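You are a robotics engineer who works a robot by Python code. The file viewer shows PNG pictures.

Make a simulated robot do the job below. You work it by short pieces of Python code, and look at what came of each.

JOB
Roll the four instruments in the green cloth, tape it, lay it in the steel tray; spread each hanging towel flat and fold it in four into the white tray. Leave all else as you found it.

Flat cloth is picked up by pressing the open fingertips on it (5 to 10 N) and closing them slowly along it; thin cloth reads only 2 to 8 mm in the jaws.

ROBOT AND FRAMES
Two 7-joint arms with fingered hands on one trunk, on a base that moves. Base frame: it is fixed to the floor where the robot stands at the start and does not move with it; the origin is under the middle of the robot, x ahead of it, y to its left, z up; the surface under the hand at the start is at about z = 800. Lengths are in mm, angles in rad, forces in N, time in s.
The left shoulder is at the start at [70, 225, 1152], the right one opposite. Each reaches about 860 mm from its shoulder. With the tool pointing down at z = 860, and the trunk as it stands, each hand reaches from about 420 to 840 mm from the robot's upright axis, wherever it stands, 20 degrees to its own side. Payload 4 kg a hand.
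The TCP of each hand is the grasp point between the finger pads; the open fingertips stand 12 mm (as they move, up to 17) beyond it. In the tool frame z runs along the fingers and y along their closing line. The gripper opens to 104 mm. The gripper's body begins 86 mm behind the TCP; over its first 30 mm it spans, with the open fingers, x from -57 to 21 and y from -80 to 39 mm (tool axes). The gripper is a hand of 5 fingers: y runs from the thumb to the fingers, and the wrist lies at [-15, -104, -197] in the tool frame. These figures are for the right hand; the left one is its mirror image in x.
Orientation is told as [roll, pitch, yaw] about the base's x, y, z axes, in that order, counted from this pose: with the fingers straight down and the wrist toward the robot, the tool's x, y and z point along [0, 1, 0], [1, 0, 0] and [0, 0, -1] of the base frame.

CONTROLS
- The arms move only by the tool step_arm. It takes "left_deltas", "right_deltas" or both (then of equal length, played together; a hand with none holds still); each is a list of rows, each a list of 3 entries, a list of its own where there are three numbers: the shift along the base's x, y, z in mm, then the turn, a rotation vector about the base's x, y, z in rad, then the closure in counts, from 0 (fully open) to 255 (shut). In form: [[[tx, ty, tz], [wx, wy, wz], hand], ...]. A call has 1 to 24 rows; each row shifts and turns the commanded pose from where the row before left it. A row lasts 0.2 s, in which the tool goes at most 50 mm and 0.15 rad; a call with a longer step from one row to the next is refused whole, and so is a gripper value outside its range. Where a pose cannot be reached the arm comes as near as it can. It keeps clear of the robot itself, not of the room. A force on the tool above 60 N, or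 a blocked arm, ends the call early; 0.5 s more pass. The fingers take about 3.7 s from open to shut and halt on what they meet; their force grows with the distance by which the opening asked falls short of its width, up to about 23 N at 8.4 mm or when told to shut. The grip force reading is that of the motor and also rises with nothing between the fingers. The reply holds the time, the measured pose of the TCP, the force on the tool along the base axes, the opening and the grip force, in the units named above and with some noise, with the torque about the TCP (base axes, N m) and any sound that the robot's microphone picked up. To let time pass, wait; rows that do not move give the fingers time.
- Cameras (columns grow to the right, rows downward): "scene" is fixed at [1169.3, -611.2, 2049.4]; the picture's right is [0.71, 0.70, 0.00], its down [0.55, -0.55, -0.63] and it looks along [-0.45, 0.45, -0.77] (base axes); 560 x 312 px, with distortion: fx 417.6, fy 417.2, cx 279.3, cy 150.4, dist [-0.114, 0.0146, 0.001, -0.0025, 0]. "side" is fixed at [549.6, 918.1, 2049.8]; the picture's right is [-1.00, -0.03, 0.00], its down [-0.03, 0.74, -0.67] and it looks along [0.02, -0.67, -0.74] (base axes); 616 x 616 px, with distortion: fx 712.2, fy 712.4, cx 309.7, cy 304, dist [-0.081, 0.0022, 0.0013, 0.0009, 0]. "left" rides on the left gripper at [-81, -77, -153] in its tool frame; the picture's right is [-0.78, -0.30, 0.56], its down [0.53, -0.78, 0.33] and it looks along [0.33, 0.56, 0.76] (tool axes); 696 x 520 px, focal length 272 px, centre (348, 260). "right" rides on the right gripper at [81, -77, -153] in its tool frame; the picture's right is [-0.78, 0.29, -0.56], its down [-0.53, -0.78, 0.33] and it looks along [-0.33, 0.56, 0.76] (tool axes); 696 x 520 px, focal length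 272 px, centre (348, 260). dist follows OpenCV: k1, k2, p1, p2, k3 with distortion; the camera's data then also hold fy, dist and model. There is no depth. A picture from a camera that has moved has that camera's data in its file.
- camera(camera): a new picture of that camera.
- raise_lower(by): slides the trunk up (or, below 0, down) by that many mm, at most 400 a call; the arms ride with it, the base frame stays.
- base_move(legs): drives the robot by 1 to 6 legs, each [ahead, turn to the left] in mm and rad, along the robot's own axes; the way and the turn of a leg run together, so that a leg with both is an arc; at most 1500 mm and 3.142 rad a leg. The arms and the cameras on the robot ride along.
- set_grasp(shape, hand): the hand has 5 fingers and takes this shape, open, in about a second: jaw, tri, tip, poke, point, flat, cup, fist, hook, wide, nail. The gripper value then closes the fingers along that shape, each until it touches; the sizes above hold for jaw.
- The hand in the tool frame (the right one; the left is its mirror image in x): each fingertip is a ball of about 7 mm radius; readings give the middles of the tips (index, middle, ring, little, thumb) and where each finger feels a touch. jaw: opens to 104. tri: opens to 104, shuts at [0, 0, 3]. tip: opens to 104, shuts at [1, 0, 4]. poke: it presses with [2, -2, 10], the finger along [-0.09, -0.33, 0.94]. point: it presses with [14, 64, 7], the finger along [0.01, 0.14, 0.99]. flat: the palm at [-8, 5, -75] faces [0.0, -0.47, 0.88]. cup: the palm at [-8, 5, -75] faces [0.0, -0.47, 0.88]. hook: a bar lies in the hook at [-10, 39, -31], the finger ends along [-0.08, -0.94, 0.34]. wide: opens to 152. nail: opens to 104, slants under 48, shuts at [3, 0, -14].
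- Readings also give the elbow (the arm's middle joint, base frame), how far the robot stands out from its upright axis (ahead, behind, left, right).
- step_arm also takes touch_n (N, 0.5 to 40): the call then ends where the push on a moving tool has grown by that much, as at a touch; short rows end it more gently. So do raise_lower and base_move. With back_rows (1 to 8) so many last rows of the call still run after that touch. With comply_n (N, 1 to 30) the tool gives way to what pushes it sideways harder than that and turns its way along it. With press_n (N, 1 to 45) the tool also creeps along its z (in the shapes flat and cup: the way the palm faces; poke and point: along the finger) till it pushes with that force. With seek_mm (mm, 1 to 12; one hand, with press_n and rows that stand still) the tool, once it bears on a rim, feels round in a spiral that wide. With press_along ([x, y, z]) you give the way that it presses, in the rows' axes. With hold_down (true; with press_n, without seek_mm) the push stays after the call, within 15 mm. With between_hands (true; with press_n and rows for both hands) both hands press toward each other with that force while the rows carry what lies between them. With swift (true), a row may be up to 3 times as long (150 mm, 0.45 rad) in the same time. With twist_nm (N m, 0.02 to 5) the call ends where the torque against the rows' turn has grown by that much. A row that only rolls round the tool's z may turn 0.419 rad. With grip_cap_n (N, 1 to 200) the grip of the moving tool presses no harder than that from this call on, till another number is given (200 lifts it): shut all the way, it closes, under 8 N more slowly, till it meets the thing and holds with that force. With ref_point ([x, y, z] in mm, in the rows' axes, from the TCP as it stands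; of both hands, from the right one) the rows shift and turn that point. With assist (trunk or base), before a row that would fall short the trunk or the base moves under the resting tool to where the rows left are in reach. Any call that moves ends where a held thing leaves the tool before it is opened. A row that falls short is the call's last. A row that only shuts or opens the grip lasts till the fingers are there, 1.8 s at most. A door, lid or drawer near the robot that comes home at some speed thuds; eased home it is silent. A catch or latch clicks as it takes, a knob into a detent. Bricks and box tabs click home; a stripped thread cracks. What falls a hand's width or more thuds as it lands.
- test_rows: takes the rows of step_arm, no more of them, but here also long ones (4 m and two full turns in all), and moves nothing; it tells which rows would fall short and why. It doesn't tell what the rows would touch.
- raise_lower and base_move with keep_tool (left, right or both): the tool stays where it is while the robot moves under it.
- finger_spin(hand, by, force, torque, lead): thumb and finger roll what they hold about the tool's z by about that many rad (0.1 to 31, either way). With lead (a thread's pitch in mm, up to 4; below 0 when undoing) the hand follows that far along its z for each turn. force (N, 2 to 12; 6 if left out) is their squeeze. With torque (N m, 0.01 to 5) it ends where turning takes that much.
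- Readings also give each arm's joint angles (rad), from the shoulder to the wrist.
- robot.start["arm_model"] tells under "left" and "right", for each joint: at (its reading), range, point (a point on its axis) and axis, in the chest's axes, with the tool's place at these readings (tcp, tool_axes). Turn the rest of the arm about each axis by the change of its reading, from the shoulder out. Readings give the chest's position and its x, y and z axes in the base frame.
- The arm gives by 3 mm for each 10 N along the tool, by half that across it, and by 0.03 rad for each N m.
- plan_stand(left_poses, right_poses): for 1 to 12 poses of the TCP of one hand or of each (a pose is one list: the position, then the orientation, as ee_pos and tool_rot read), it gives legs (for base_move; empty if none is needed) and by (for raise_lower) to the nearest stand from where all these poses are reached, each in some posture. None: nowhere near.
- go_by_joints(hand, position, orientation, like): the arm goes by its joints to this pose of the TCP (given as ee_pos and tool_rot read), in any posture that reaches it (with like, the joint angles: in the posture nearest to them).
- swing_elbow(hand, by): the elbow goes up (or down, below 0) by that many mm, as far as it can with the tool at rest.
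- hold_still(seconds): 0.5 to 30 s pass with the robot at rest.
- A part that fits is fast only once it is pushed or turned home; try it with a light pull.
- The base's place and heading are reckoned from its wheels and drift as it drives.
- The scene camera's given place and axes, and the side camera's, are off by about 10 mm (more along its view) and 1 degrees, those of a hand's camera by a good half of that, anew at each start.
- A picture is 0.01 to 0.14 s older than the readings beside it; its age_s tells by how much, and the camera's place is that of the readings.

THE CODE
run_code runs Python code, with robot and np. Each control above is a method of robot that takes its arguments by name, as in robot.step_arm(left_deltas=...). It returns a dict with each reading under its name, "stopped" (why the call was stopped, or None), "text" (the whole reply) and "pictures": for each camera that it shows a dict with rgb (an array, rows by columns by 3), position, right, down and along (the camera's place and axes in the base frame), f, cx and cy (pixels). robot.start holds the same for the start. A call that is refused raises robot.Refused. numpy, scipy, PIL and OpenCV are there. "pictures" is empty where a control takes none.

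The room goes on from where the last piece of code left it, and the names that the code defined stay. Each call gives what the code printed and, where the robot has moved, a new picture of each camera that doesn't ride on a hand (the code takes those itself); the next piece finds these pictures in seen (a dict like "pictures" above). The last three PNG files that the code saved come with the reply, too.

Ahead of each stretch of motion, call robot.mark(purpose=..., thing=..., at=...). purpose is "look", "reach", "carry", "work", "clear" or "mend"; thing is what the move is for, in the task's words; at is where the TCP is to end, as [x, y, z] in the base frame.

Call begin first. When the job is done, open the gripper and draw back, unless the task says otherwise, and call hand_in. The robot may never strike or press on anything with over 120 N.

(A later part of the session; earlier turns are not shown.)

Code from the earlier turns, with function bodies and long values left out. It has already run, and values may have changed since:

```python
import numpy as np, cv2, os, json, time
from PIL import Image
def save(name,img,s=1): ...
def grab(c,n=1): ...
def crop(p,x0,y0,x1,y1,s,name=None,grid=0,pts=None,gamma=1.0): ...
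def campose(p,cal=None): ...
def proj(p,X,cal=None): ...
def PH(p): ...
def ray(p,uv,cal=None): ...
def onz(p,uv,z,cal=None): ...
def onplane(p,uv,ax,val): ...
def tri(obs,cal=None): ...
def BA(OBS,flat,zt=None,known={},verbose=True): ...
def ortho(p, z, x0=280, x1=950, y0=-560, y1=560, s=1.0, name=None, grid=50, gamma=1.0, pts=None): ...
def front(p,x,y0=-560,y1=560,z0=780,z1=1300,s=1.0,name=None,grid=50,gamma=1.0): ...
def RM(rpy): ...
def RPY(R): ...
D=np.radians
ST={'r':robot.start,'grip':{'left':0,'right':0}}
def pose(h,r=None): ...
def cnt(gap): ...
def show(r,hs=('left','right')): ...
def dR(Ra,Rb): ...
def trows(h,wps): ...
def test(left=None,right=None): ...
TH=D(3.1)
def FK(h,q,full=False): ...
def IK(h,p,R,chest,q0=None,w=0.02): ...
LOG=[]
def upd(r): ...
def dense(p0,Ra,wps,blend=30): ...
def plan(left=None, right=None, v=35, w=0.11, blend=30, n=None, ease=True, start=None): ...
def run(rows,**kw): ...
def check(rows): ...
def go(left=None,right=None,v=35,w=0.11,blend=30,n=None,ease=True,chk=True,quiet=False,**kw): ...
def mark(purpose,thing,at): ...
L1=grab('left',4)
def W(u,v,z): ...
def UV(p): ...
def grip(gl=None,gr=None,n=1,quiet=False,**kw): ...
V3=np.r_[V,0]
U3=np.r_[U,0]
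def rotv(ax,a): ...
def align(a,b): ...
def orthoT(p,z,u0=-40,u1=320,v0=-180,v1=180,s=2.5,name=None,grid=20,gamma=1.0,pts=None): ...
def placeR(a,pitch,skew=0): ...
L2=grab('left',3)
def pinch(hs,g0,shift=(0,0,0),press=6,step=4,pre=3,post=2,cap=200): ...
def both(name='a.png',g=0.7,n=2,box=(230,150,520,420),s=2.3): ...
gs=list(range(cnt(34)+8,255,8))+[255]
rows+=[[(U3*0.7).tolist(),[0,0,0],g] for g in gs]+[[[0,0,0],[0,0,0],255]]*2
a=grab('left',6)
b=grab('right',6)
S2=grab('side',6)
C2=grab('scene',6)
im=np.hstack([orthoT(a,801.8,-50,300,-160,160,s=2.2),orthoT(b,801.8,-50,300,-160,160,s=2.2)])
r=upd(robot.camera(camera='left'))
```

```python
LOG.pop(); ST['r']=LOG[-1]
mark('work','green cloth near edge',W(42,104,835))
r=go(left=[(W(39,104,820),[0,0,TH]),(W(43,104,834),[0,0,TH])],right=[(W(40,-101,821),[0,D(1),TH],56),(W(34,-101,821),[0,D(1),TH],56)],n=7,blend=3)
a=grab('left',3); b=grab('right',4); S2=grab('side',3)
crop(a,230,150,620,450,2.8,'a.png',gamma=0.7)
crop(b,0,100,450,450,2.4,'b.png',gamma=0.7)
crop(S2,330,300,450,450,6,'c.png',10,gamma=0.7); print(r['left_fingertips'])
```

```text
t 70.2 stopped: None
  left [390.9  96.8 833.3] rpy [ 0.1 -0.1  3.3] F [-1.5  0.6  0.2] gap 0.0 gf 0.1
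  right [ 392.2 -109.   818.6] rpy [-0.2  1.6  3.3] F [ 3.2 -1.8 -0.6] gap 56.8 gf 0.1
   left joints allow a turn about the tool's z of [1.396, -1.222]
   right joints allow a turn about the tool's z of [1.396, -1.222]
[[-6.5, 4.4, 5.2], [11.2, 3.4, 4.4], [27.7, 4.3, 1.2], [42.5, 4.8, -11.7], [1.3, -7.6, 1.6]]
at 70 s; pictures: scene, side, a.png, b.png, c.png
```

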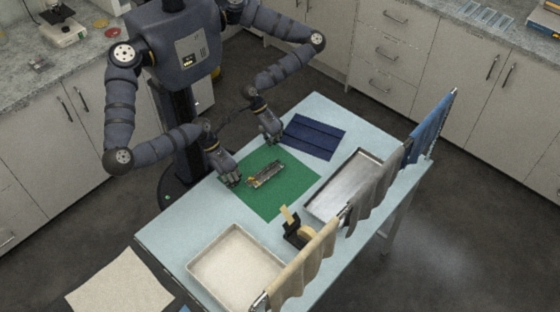

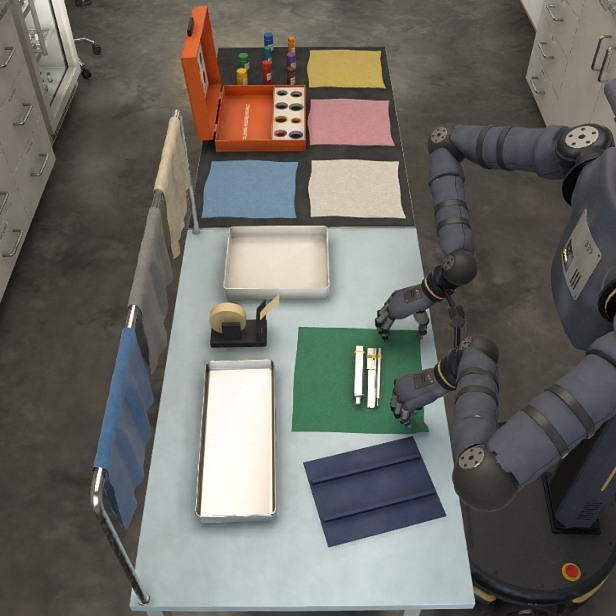

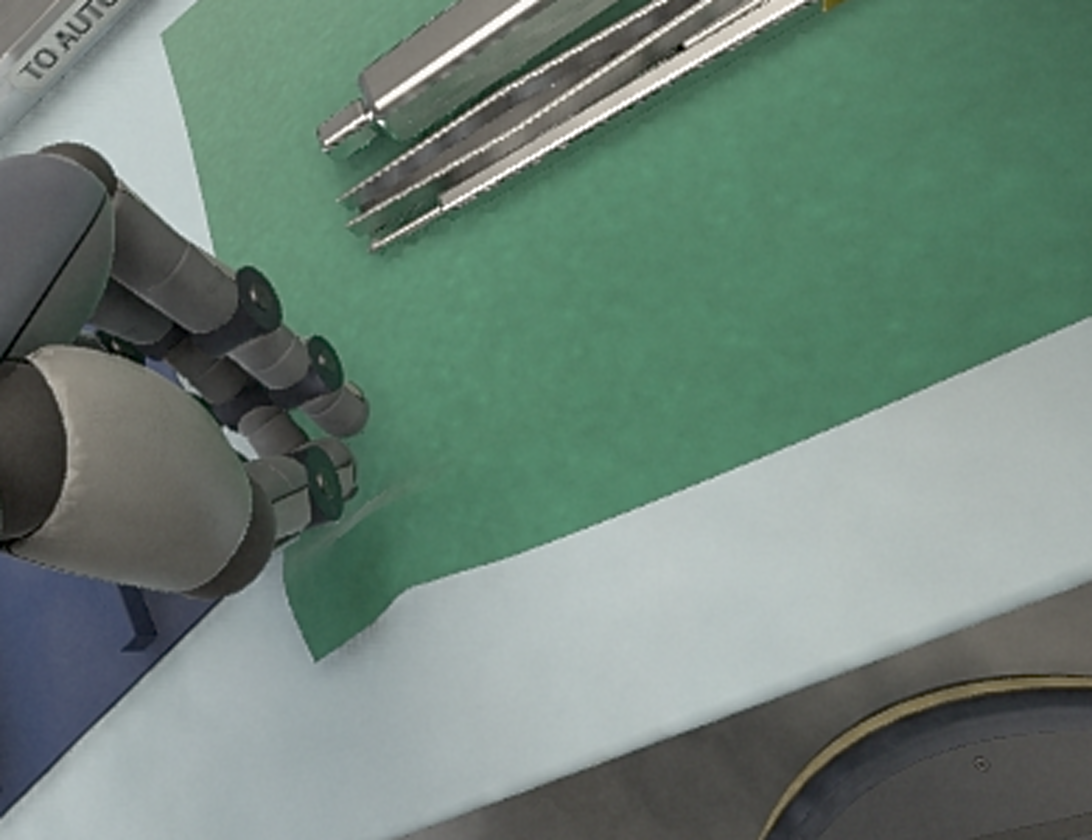

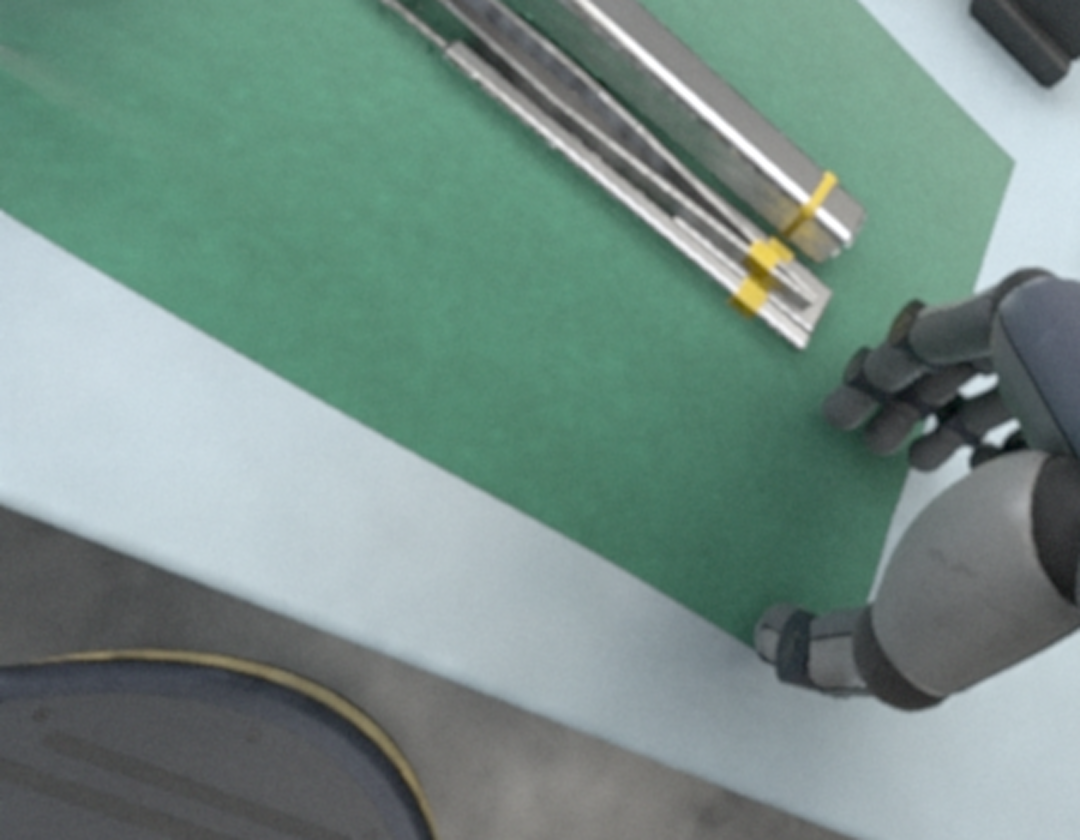

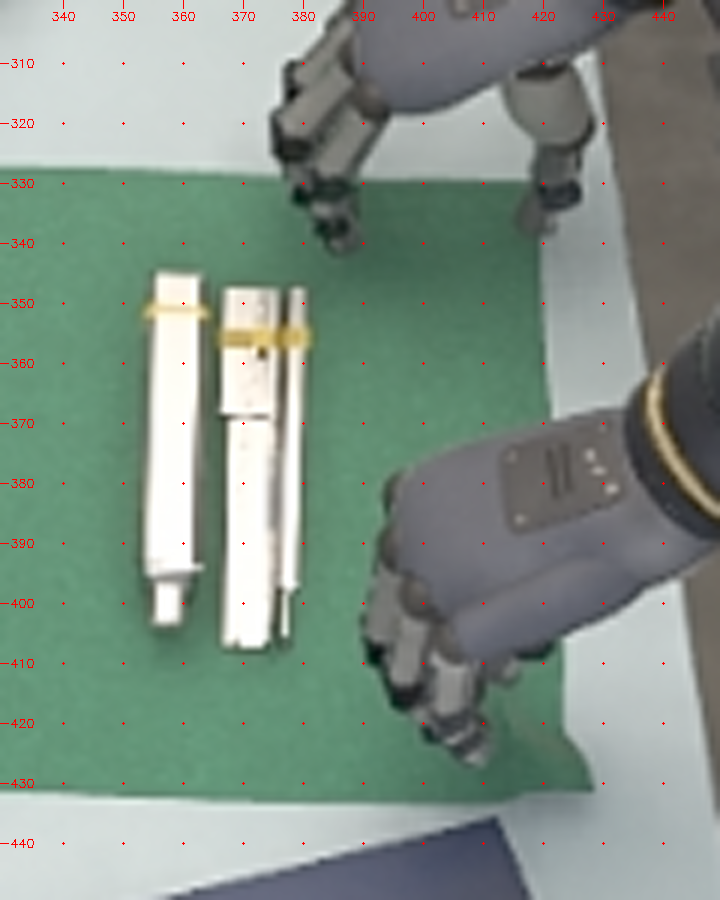

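```python
def greenness(img):
    im=np.asarray(img,np.float32); return (im[...,1]-im[...,0])/(im.sum(2)+30)
a=grab('left',8)
im=orthoT(a,801.8,-30,110,-60,160,s=5,grid=10,gamma=0.6,name='a.png')
import matplotlib; matplotlib.use('Agg'); import matplotlib.pyplot as plt
def edgeprof(p,z,side,rng,s=4):
    if side=='near': im=orthoT(p,z,-30,40,rng[0],rng[1],s=s,grid=0)[::-1].astype(float); base=-30+1/s; ax=np.arange(rng[1],rng[0],-1/s)
    if side=='far': im=orthoT(p,z,240,300,rng[0],rng[1],s=s,grid=0).astype(float); ax=np.arange(rng[1],rng[0],-1/s); base=300
    if side=='left': im=orthoT(p,z,rng[0],rng[1],110,160,s=s,grid=0).astype(float).transpose(1,0,2); ax=np.arange(rng[1],rng[0],-1/s); base=160
    if side=='right': im=orthoT(p,z,rng[0],rng[1],-160,-110,s=s,grid=0).astype(float).transpose(1,0,2)[::-1]; ax=np.arange(rng[1],rng[0],-1/s); base=-160
    r=im[...,0]; hi=np.median(r[:12],0); lo=np.median(r[-12:],0); f=np.clip((r-lo)/(hi-lo+1e-6),0,1)
    f=np.where(f>0.85,1,np.where(f<0.15,0,f))
    return ax,f.sum(0)/s
fig,axs=plt.subplots(4,1,figsize=(12,10))
for x,(p,sd,rg) in zip(axs,[(a,'near',(-50,135)),(L2,'far',(-120,135)),(L2,'near',(-90,110)),(L1,'left',(5,275))]):
    t,e=edgeprof(p,801.8,sd,rg); e=cv2.GaussianBlur(e.reshape(1,-1),(0,0),6).ravel(); x.plot(t,e); x.grid(); x.set_title(sd)
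plt.savefig('b.png')
```

```text
Traceback (most recent call last):
  File "code35", line 6, in <module>
    import matplotlib; matplotlib.use('Agg'); import matplotlib.pyplot as plt
    ^^^^^^^^^^^^^^^^^
ModuleNotFoundError: No module named 'matplotlib'
at 70 s; pictures: a.png
```

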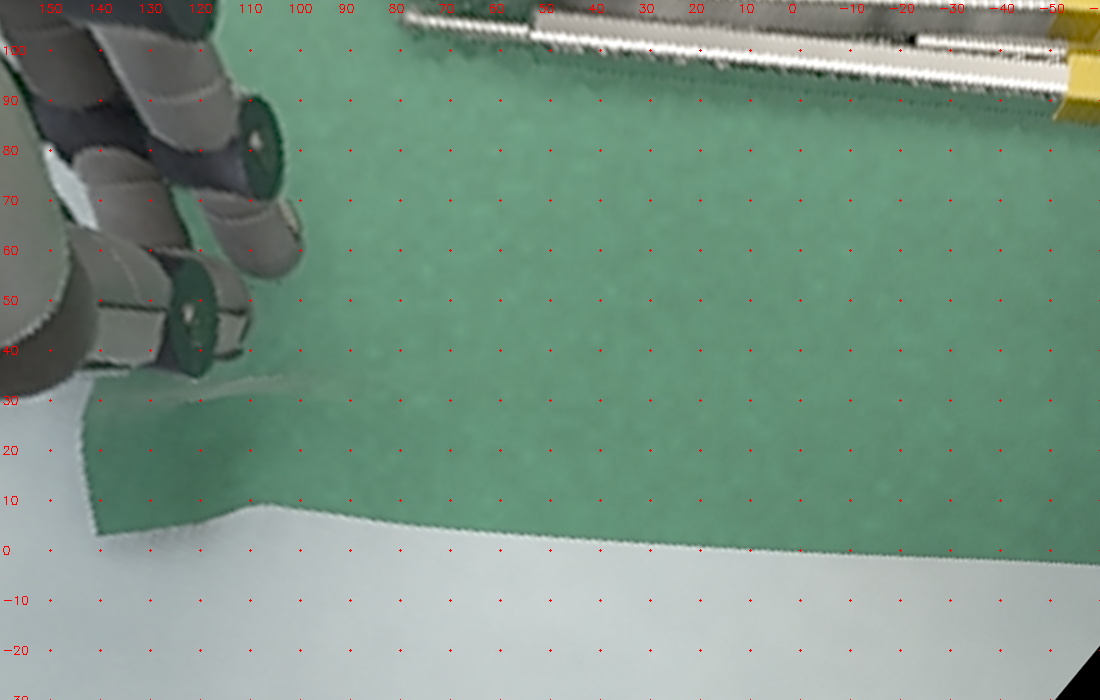

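```python
b=grab('right',6); S2=grab('side',4)
Image.fromarray(np.hstack([orthoT(a,801.8,-60,120,-160,160,s=2.2,grid=10),orthoT(b,801.8,-60,120,-160,160,s=2.2,grid=10)])).save('b.png')
orthoT(S2,801.8,-60,300,-160,160,s=2.5,name='c.png')
for yaw in (0,15):
  for u,pit in [(-30,-28),(-30,-15),(-20,10)]:
    print(yaw,u,pit,test(left=[(W(u,104,830),[0,0,TH]),(W(u,104,805),[0,D(pit),TH-D(yaw)])],right=[(W(u,-104,830),[0,0,TH]),(W(u,-104,805),[0,D(pit),TH+D(yaw)])]).split('left fingertips')[0])
```

```text
0 -30 -28 every row is in reach

0 -30 -15 every row is in reach

0 -20 10 every row is in reach

15 -30 -28 every row is in reach

15 -30 -15 every row is in reach

15 -20 10 every row is in reach
at 70 s; pictures: scene, side, b.png, c.png
```

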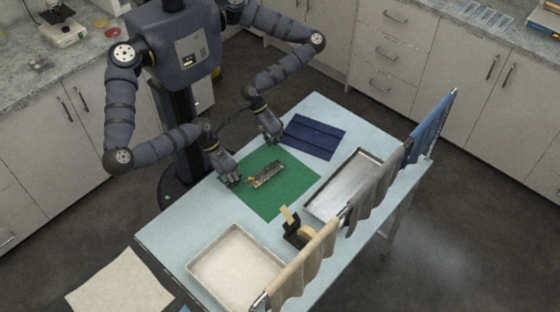

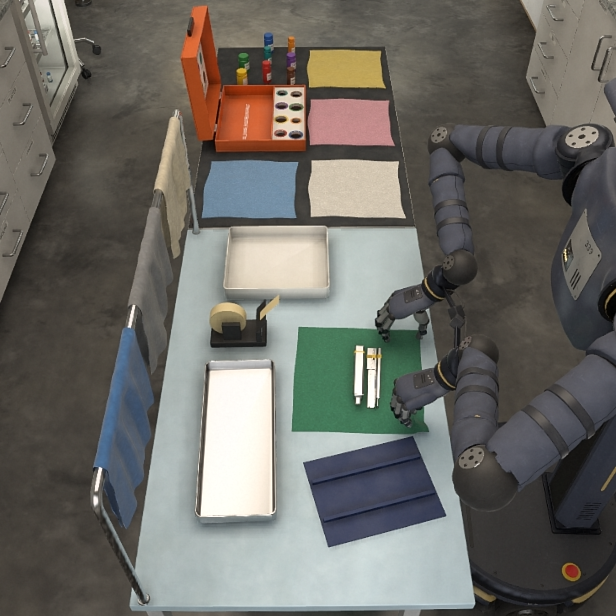

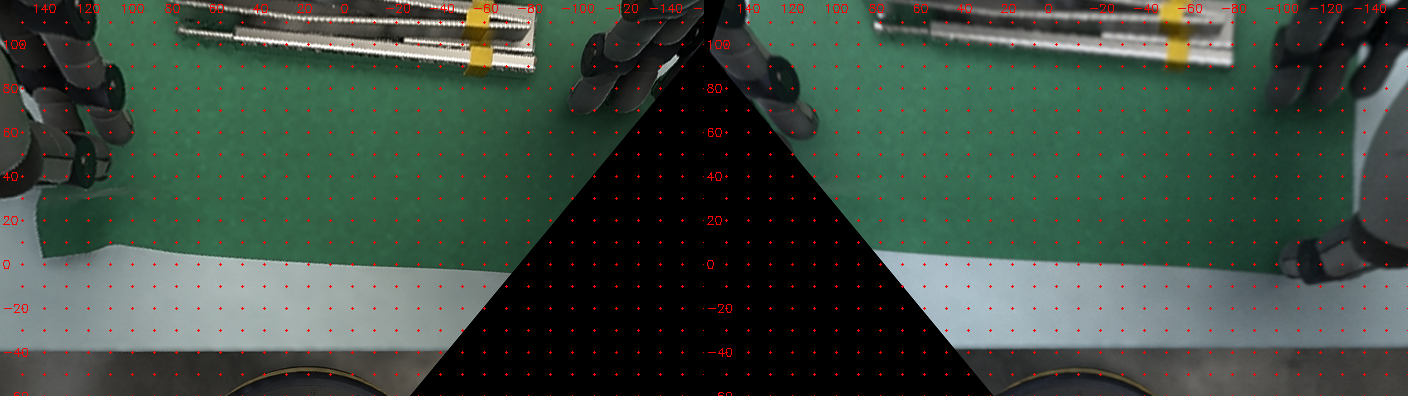

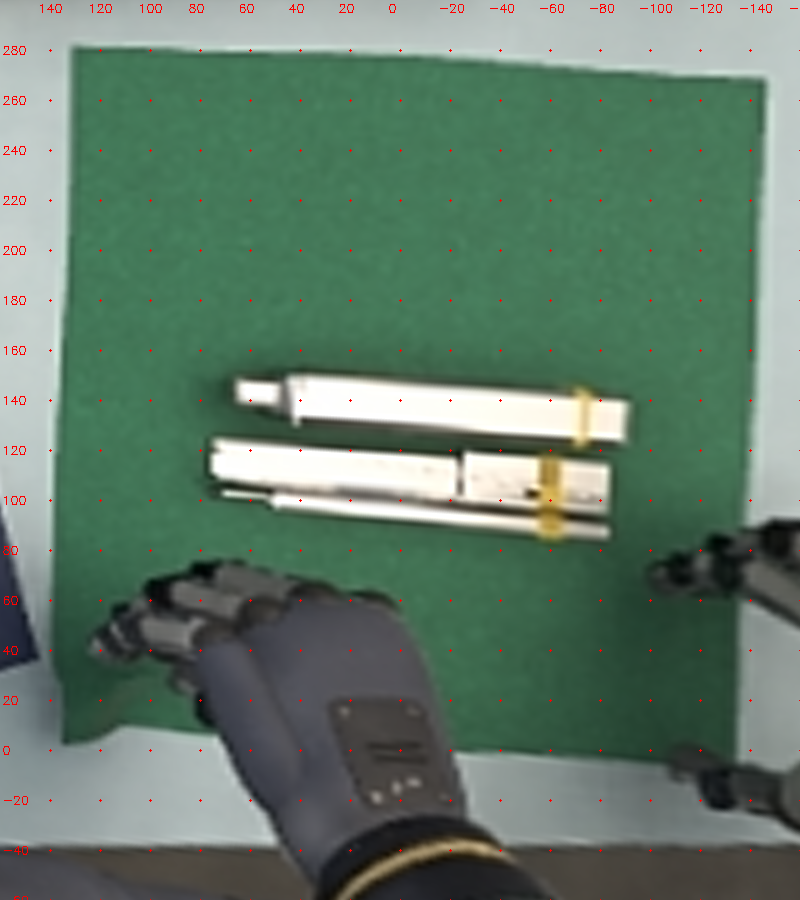

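```python
def Rp(pitch,yaw=0,roll=0): return rotv([0,0,1],TH+D(yaw))@RM([D(roll),D(pitch),0])
mark('reach','green cloth',W(46,100,818))
r=go(left=[(W(48,100,830),Rp(6),44),(W(47,100,820),Rp(8),44)],right=[(W(37,-100,823),Rp(6),44),(W(38,-100,820),Rp(8),44)],n=8,blend=4)
mark('work','green cloth',W(-15,100,817))
def still(h,n): return [[[0,0,0],[0,0,0],ST['grip'][h]]]*n
sp=np.array([0.5,0.9,1,1,1,1,1,0.8,0.4]); sp/=sp.sum()
rows={'left':still('left',4)+[[((-U3*63-V3*4)*s).tolist(),[0,0,0],ST['grip']['left']] for s in sp],
      'right':still('right',4)+[[((-U3*52-V3*4)*s).tolist(),[0,0,0],ST['grip']['right']] for s in sp]}
r=run(rows,press_n=6); show(r)
a=grab('left',3); b=grab('right',4); S2=grab('side',3)
Image.fromarray(np.hstack([orthoT(a,801.8,-90,120,-160,160,s=2.2,grid=10),orthoT(b,801.8,-90,120,-160,160,s=2.2,grid=10)])).save('b.png')
orthoT(S2,801.8,-90,260,-160,160,s=2.5,name='c.png')
```

```text
t 72.3 stopped: None
  left [394.8  92.9 819.8] rpy [0.  7.9 2.9] F [-1.   1.9 -0.1] gap 43.4 gf 0.1
  right [ 396.7 -107.5  819.8] rpy [-0.2  7.6  2.7] F [ 0.  -0.7 -2.2] gap 44.4 gf 0.0
   left joints allow a turn about the tool's z of [1.222, -1.396]
   right joints allow a turn about the tool's z of [1.571, -1.047]
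t 75.5 stopped: None
  left [331.7  85.4 816.6] rpy [-0.2  8.2  2.9] F [0.8 0.4 2.7] gap 44.8 gf 0.0
  right [ 345.6 -113.6  816. ] rpy [0.1 7.1 2.8] F [ 3.1 -1.   6. ] gap 43.6 gf 0.1
   right_touch [[8.3, 30.1, 11.4], None, None, None, None]
   left joints allow a turn about the tool's z of [1.396, -1.222]
   right joints allow a turn about the tool's z of [1.396, -1.222]
at 76 s; pictures: scene, side, b.png, c.png
```

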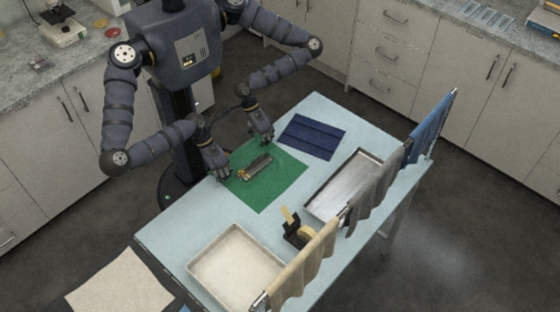

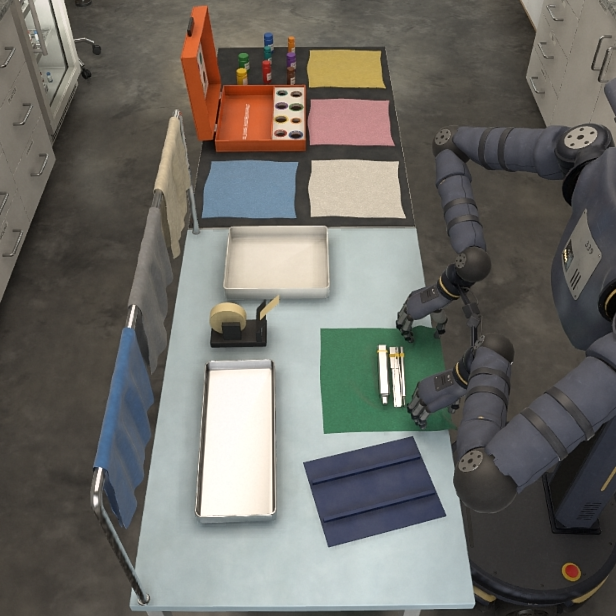

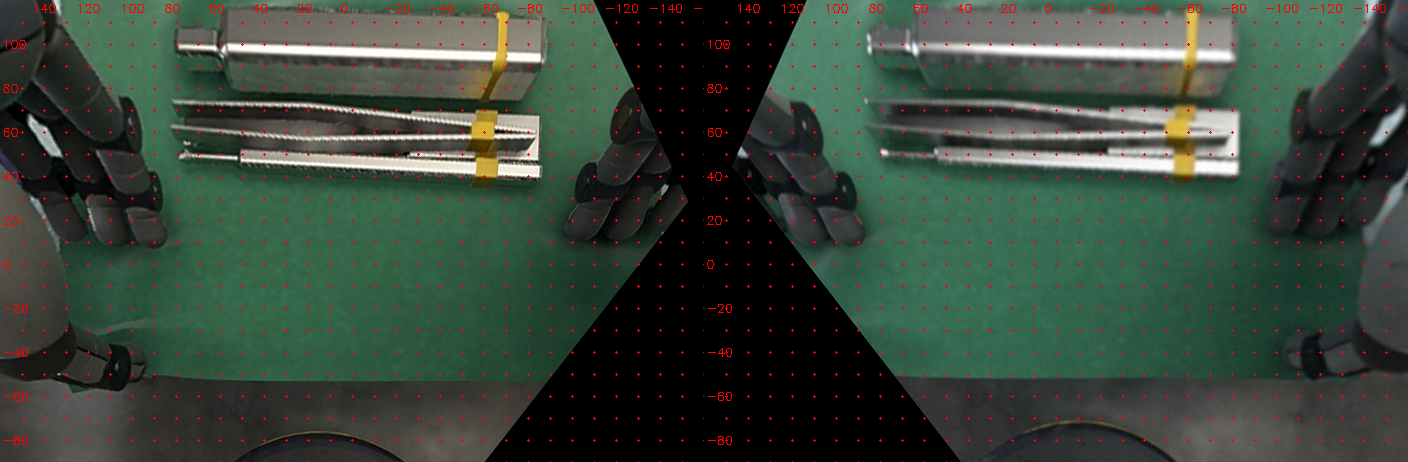

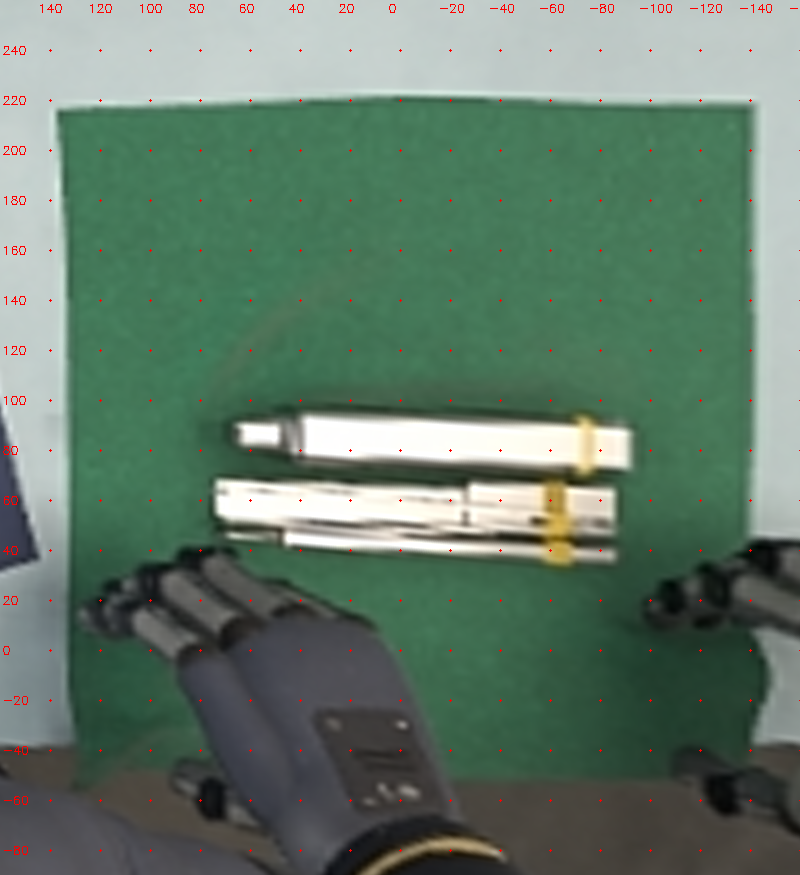

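```python
rows={h:[[(-U3*3.2).tolist(),[0,0,0],ST['grip'][h]]]*2 for h in('left','right')}
r=run(rows,press_n=5)
def byThumb(u,v,z,pitch,gap,**k):
    R=Rp(pitch,**k); return (W(u,v,z)-R@np.array([0,-(gap/2+8),3.]),R,gap)
def byFinger(u,v,z,pitch,gap,**k):
    R=Rp(pitch,**k); return (W(u,v,z)-R@np.array([0,(gap/2+7),4.]),R,gap)
vl,vr=98,-104
path=lambda v:[byThumb(-62,v,826,2,44),byThumb(-76,v,812,-14,44),byThumb(-74,v,788,-28,44),byThumb(-52,v,787.5,-28,44)]
mark('reach','green cloth near edge',path(vl)[-1][0])
r=go(left=path(vl),right=path(vr),v=12,w=0.1,blend=6)
a,b=both(box=(230,200,520,440),s=2.4)
S2=grab('side',3); crop(S2,370,300,490,450,6,'c.png',10,gamma=0.7)
```

```text
t 79.4 stopped: None
  left [320.8  87.  802.8] rpy [  0.2 -27.8   3. ] F [-1.5  0.2 -0.3] gap 44.8 gf 0.1
  right [ 331.7 -115.4  803.1] rpy [ -0.2 -27.7   3.2] F [ 2.  -0.9 -1.5] gap 44.8 gf 0.0
   left joints allow a turn about the tool's z of [4.363, -1.745]
   right joints allow a turn about the tool's z of [2.094, -5.236]
at 79 s; pictures: scene, side, a.png, c.png
```

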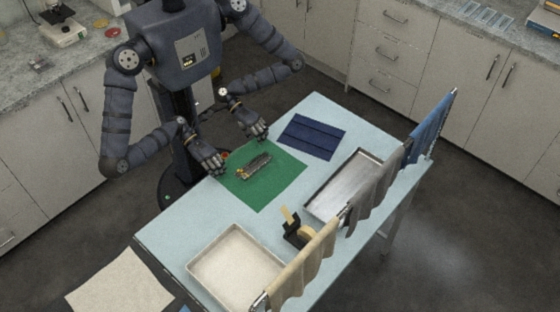

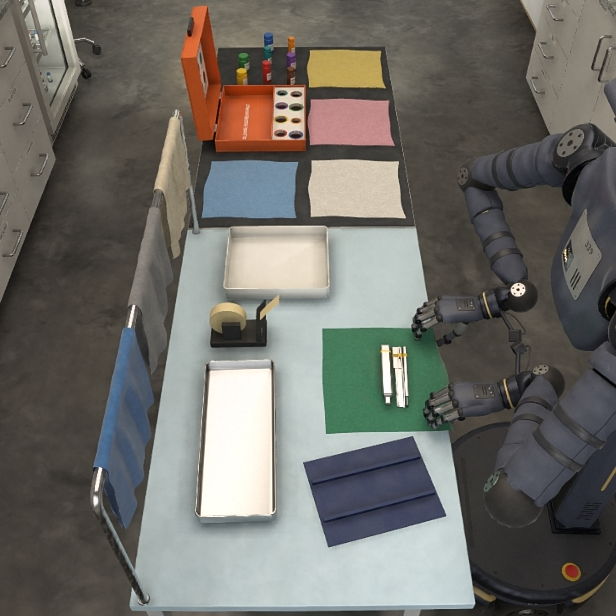

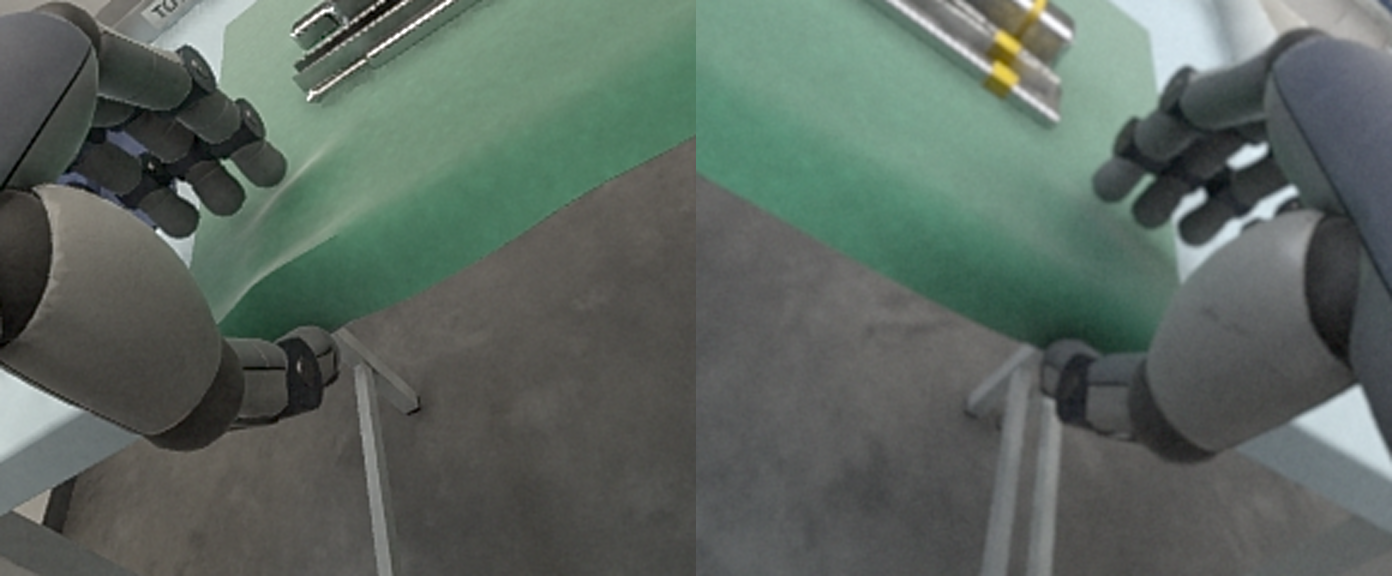

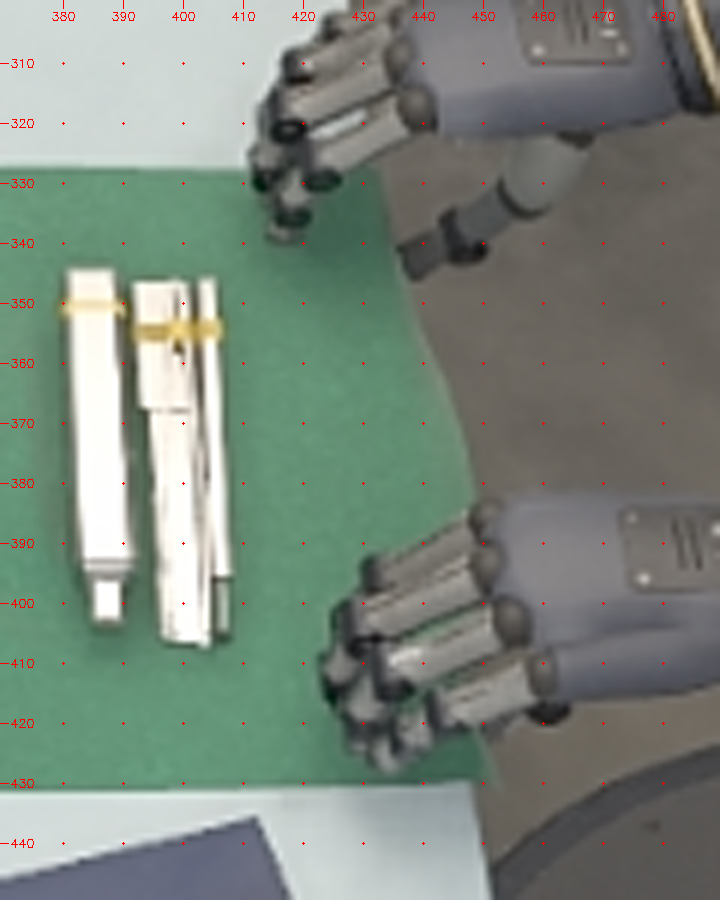

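```python
a=grab('left',5); b=grab('right',6)
def lines(p,im,x0,y0,s,segs):
    for P0,P1,c in segs:
        q=proj(p,np.linspace(P0,P1,30)); 
        for k in range(29): cv2.line(im,tuple(((q[k]-[x0,y0]+0.5)*s).astype(int)),tuple(((q[k+1]-[x0,y0]+0.5)*s).astype(int)),c,1)
    return im
segs=[(W(-38.5,-200,800),W(-38.5,200,800),(255,0,0)),(W(-38.5,-200,780),W(-38.5,200,780),(0,0,255)),(W(-58,-200,801),W(-58,200,801),(255,255,0))]
Image.fromarray(lines(a,crop(a,200,120,696,440,2.6,gamma=0.7),200,120,2.6,segs)).save('a.png')
Image.fromarray(lines(b,crop(b,0,120,496,440,2.6,gamma=0.7),0,120,2.6,segs)).save('b.png')
C2=grab('scene',5); crop(C2,195,115,315,220,8,'c.png',10,gamma=0.8)
for p in (a,b): print(UV(campose(p)[0]))
```

```text
[-169.5   13.4  900.1]
[-168.6  -21.6  910.5]
at 79 s; pictures: a.png, b.png, c.png
```

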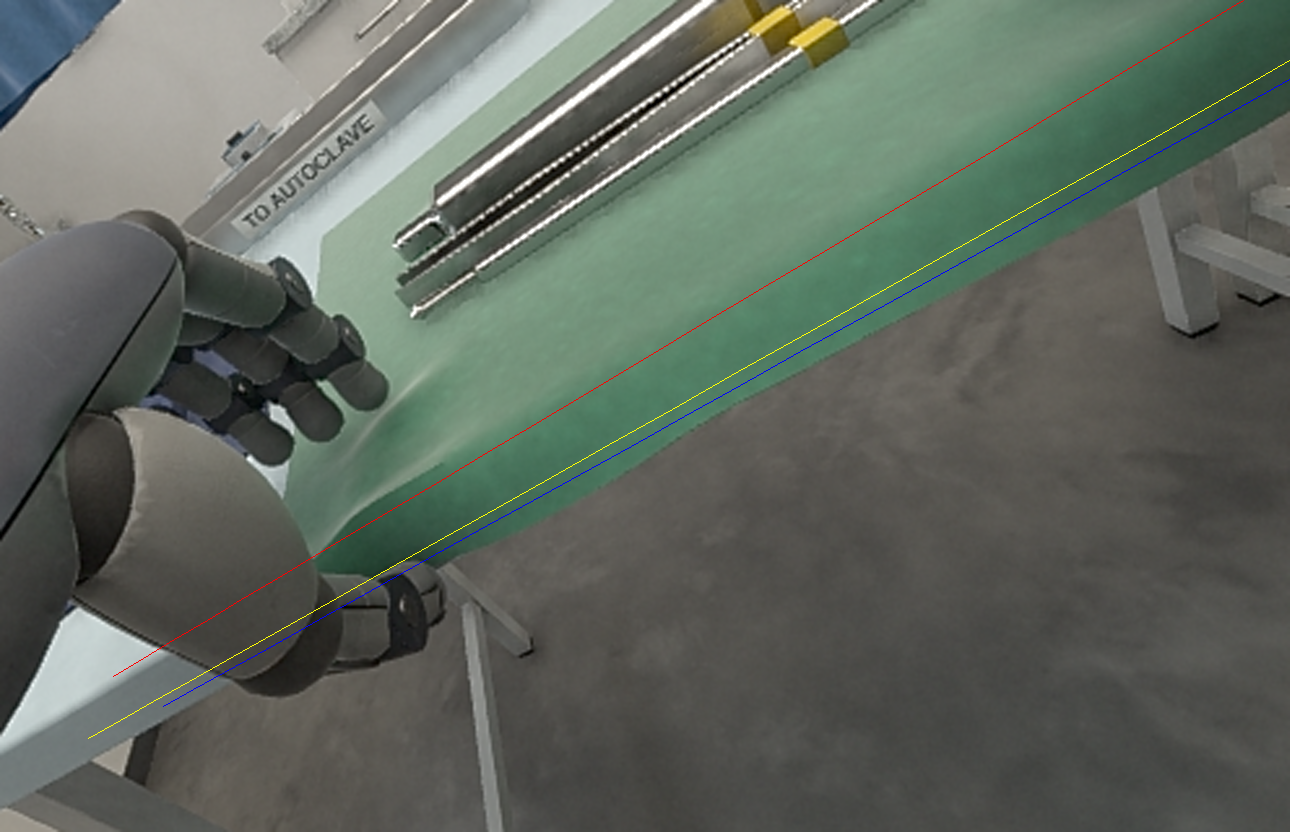

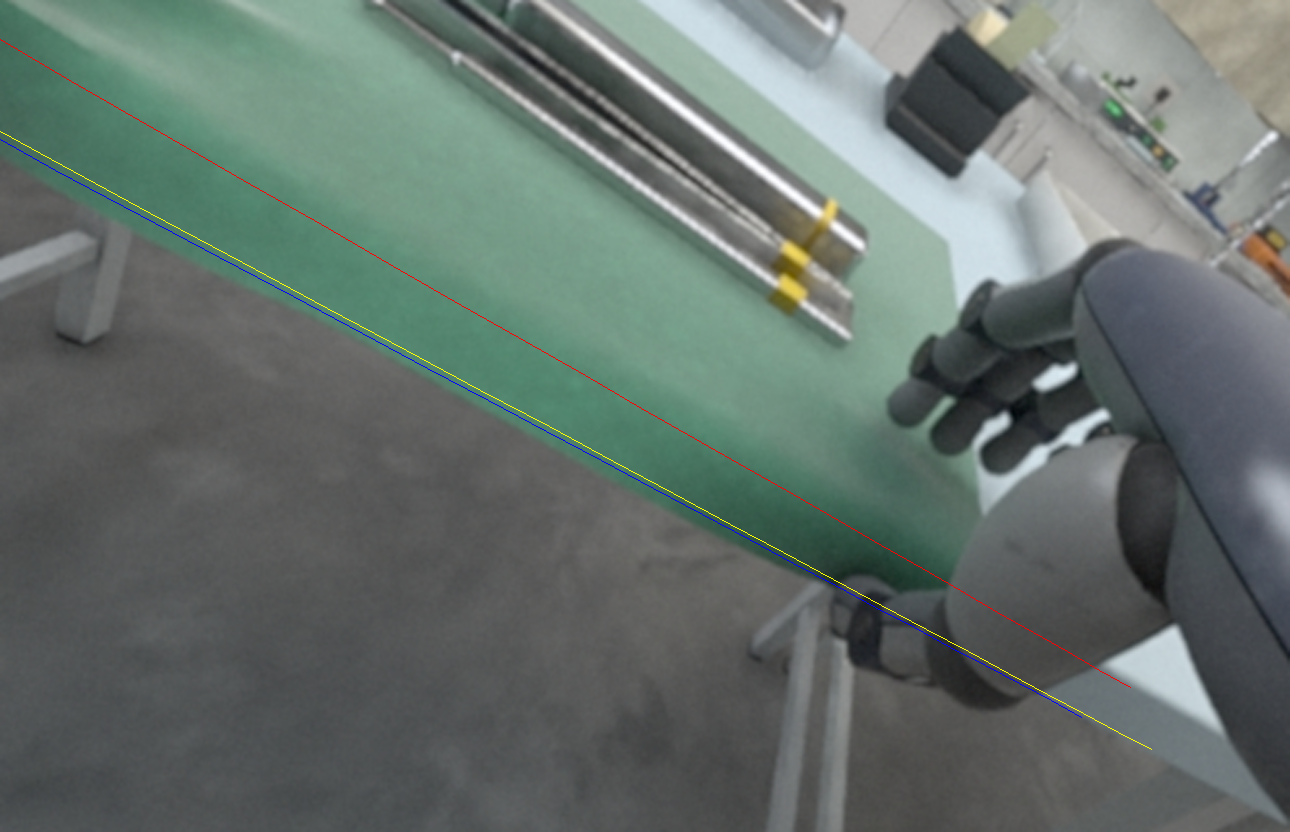

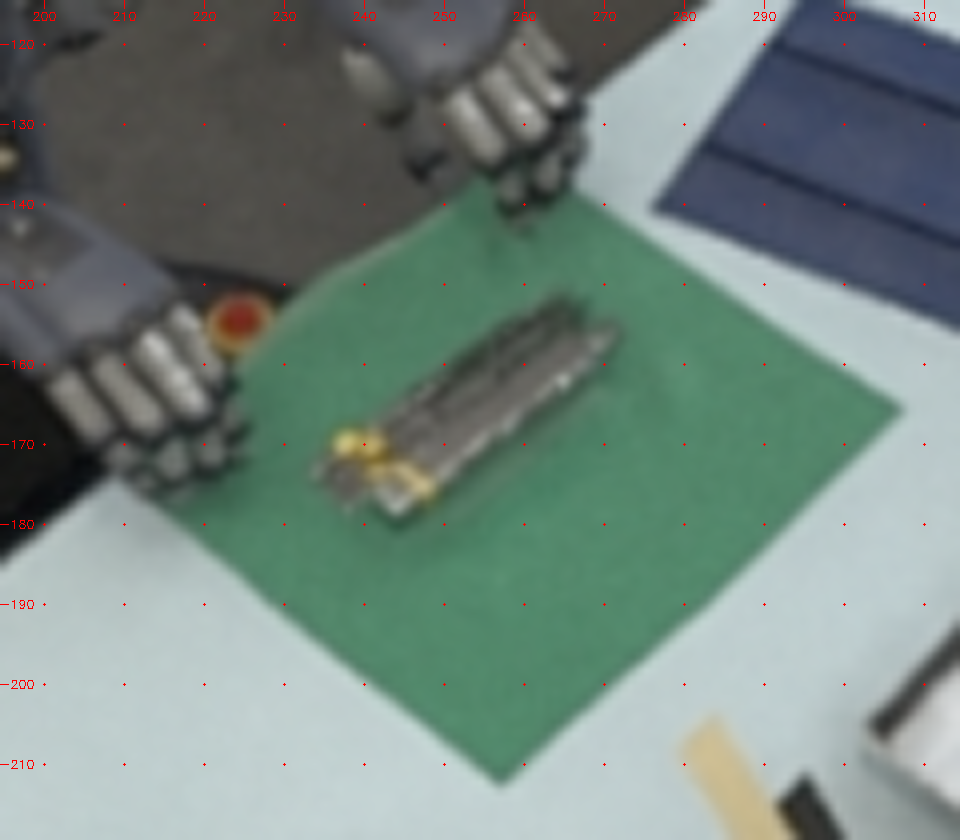

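```python
S3=grab('side',3)
def faredge(p,vs=(100,0,-100),u0=150,u1=260):
    out=[]
    for v in vs:
        us=np.arange(u0,u1,0.25); q=proj(p,np.array([W(u,v,801.8) for u in us])).astype(np.float32)
        c=cv2.remap(np.asarray(p['rgb'],np.float32),q[:,:1].copy(),q[:,1:].copy(),cv2.INTER_LINEAR)[:,0,0]
        th=(np.median(c[:40])+np.median(c[-40:]))/2; out.append(float(us[np.argmax(c>th)]))
    return out
print(faredge(S3))
path=lambda v:[byThumb(-73,v,789,-27,44),byThumb(-74,v,792,-20,44)]
mark('mend','green cloth near edge',path(vl)[-1][0])
r=go(left=path(vl),right=path(vr),v=10,w=0.08,blend=4)
rows={h:still(h,4)+[[(U3*2.6).tolist(),[0,0,0],ST['grip'][h]]]*3 for h in('left','right')}
r=run(rows,press_n=5,press_along=[0,0,-1]); show(r)
S3=grab('side',3); print(faredge(S3))
a=grab('left',3); b=grab('right',4)
segs=[(W(-38.5,-200,800),W(-38.5,200,800),(255,0,0)),(W(-52,-200,801),W(-52,200,801),(255,255,0))]
Image.fromarray(np.hstack([lines(a,crop(a,230,150,560,440,2.1,gamma=0.7),230,150,2.1,segs),lines(b,crop(b,136,150,466,440,2.1,gamma=0.7),136,150,2.1,segs)])).save('a.png')
orthoT(S3,801.8,-90,260,-160,160,s=2.5,name='c.png')
```

```text
[213.25, 217.0, 214.25]
t 80.8 stopped: None
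  left [301.5  85.3 805. ] rpy [  0.  -20.1   3.2] F [-3.2  0.6 -0.1] gap 44.8 gf 0.1
  right [ 311.8 -115.3  804.7] rpy [ -0.1 -19.9   3.1] F [ 1.  -2.2 -0.8] gap 44.8 gf 0.0
   left joints allow a turn about the tool's z of [2.269, -1.571]
   right joints allow a turn about the tool's z of [1.745, -1.92]
t 82.7 stopped: None
  left [308.3  85.5 801.5] rpy [ -0.1 -20.7   3.3] F [-2.6  1.3  6.2] gap 44.8 gf 0.1
  right [ 319.8 -114.8  801.9] rpy [ -0.2 -20.4   3.1] F [ 0.4 -1.5  4.5] gap 44.4 gf 0.0
   left joints allow a turn about the tool's z of [2.269, -1.571]
   right joints allow a turn about the tool's z of [1.745, -1.745]
[213.25, 217.0, 214.25]
at 83 s; pictures: scene, side, a.png, c.png
```

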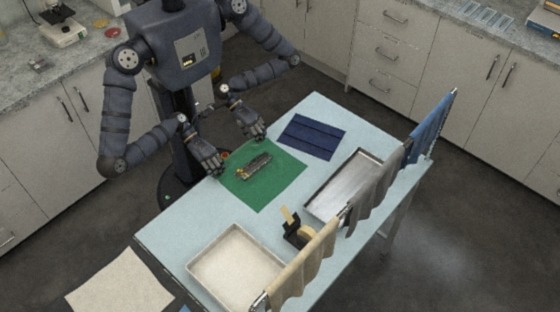

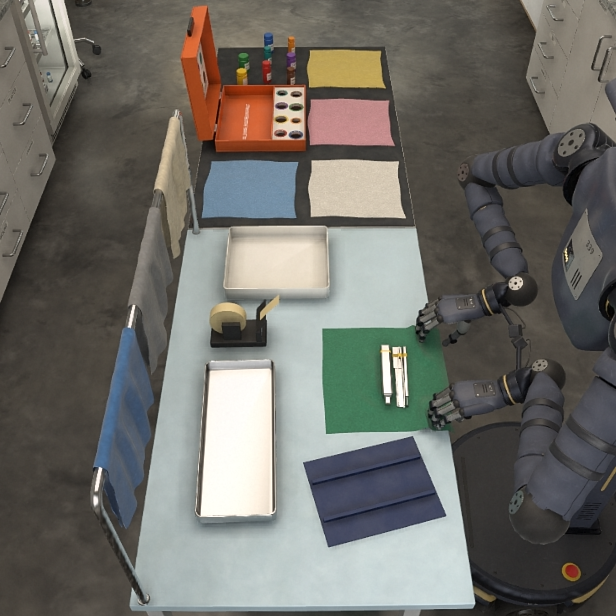

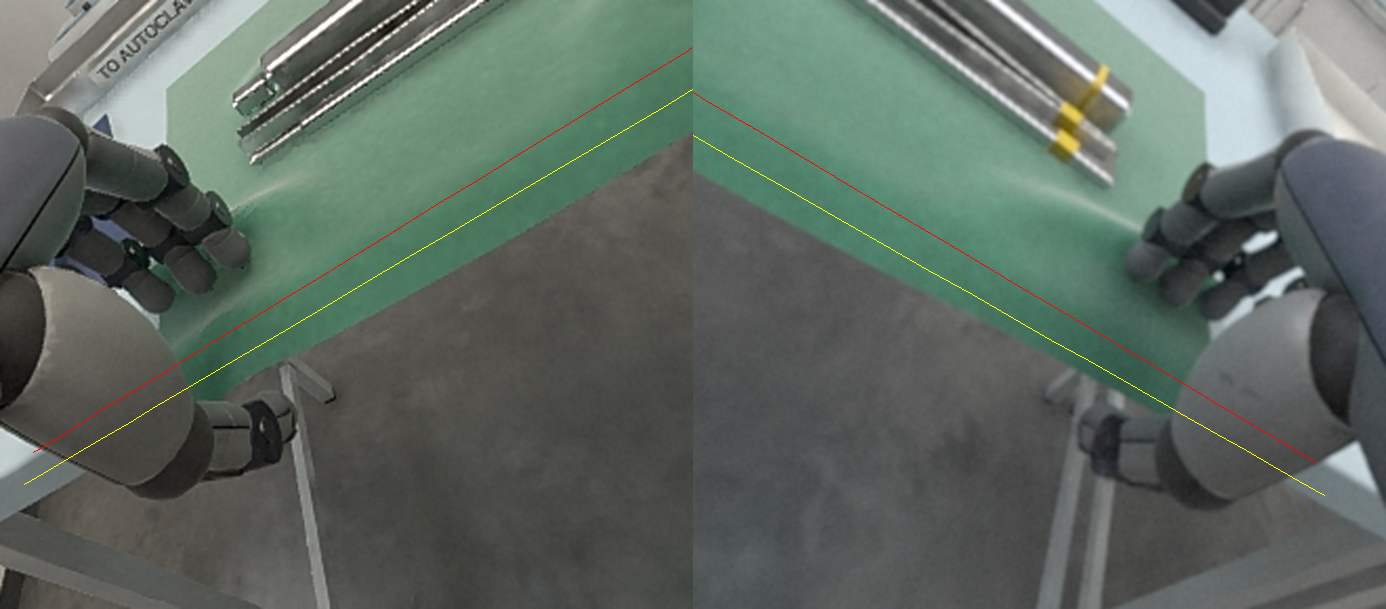

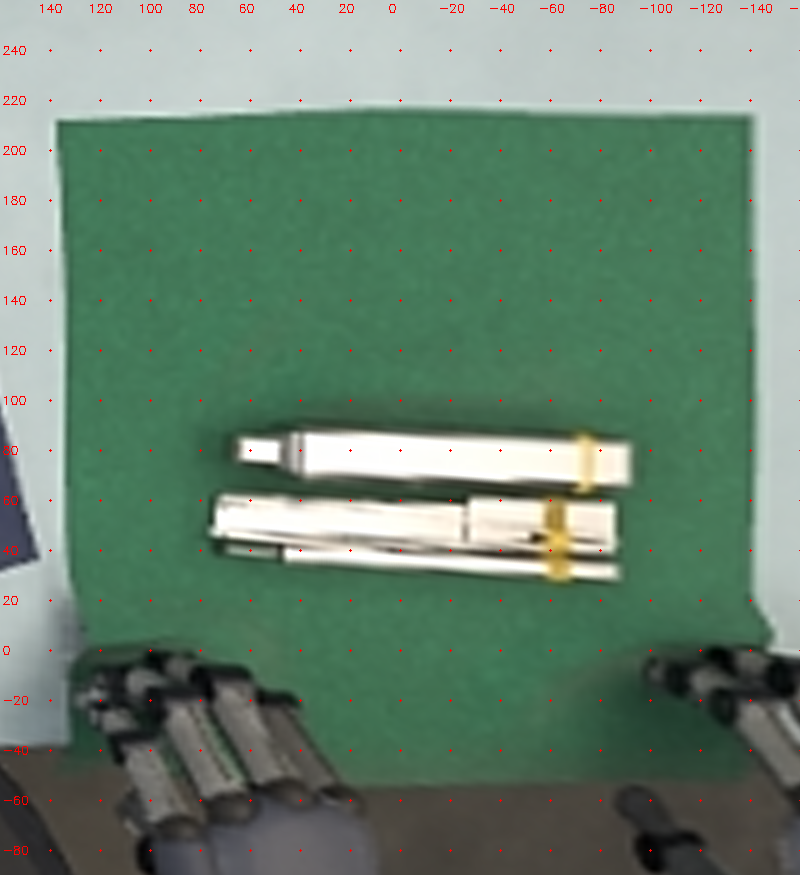

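```python
def tipsW(h,r=None):
    r=r or ST['r']; p,R=pose(h,r); return UV(p+np.array(r[h+'_fingertips'])@R.T)
for h in('left','right'): print(h,tipsW(h))
def byBoth(f,t,v,**k):
    d=np.array(f,float)-np.array(t,float); gap=np.linalg.norm(d)-15
    pitch=-np.degrees(np.arctan2(d[1],d[0]))-np.degrees(np.arctan2(1,gap+15))
    return byFinger(f[0],v,f[1],pitch,max(gap,0),**k)
Fp={h:tipsW(h)[:2].mean(0)[[0,2]] for h in('left','right')}
vv={'left':UV(pose('left')[0])[1],'right':UV(pose('right')[0])[1]}
paths={h:[byBoth(Fp[h],t,vv[h]) for t in [(-63,781),(-56,780.5),(-49.5,781.5),(-49,790),(-49,800)]] for h in Fp}
for w in paths['left']: print(UV(w[0]),np.degrees(RPY(w[1])),w[2])
mark('reach','green cloth near edge',paths['left'][-1][0])
r=go(left=paths['left'],right=paths['right'],v=5,w=0.075,blend=0,ease=False)
for h in('left','right'): print(h,tipsW(h))
a,b=both(box=(230,200,520,440),s=2.4)
S2=grab('side',3); crop(S2,370,300,490,450,6,'c.png',10,gamma=0.7)
```

```text
left [[-10.2  91.8 808. ]
 [-11.5 107.3 807.9]
 [-12.8 125.4 811.9]
 [-13.6 140.7 823.3]
 [-66.7  97.5 788.4]]
right [[ -11.4  -97.9  808.7]
 [ -10.1 -114.7  808.1]
 [ -10.6 -129.9  811.8]
 [ -13.1 -146.7  823.1]
 [ -66.5 -103.7  788.7]]
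[-38.2  97.2 797.8] [  0.  -28.3   3.1] 43.68651972077223
[-34.9  97.2 797.5] [  0.  -32.4   3.1] 37.82568760963491
[-31.8  97.2 797.9] [  0.  -35.6   3.1] 31.821342482299094
[-31.1  97.2 802.3] [ -0.  -26.6   3.1] 27.14560612181012
[-30.3  97.2 807.5] [  0.  -13.3   3.1] 23.948752031671503
t 85.0 stopped: None
  left [316.9  85.8 807.9] rpy [ -0.2 -13.2   3.1] F [-4.2  1.1  4.8] gap 21.2 gf 1.8
  right [ 326.7 -113.9  807.6] rpy [  0.4 -13.7   3.3] F [-2.5  0.   5.6] gap 19.8 gf 1.6
   left_touch [None, None, None, None, [0.1, -9.6, 6.5]]
   right_touch [[9.5, 14.2, 11.8], None, None, None, [0.4, -9.3, 4.8]]
   left joints allow a turn about the tool's z of [2.094, -1.396]
   right joints allow a turn about the tool's z of [1.571, -1.745]
left [[-15.4  91.2 809.1]
 [-12.2 108.  808.3]
 [-17.2 125.2 811.4]
 [-18.3 140.5 822.7]
 [-45.8  97.  803. ]]
right [[ -18.6  -97.1  807.8]
 [ -14.3 -113.5  808.5]
 [ -19.5 -129.3  810.8]
 [ -20.  -145.5  823.3]
 [ -47.2 -102.7  802.3]]
at 85 s; pictures: scene, side, a.png, c.png
```

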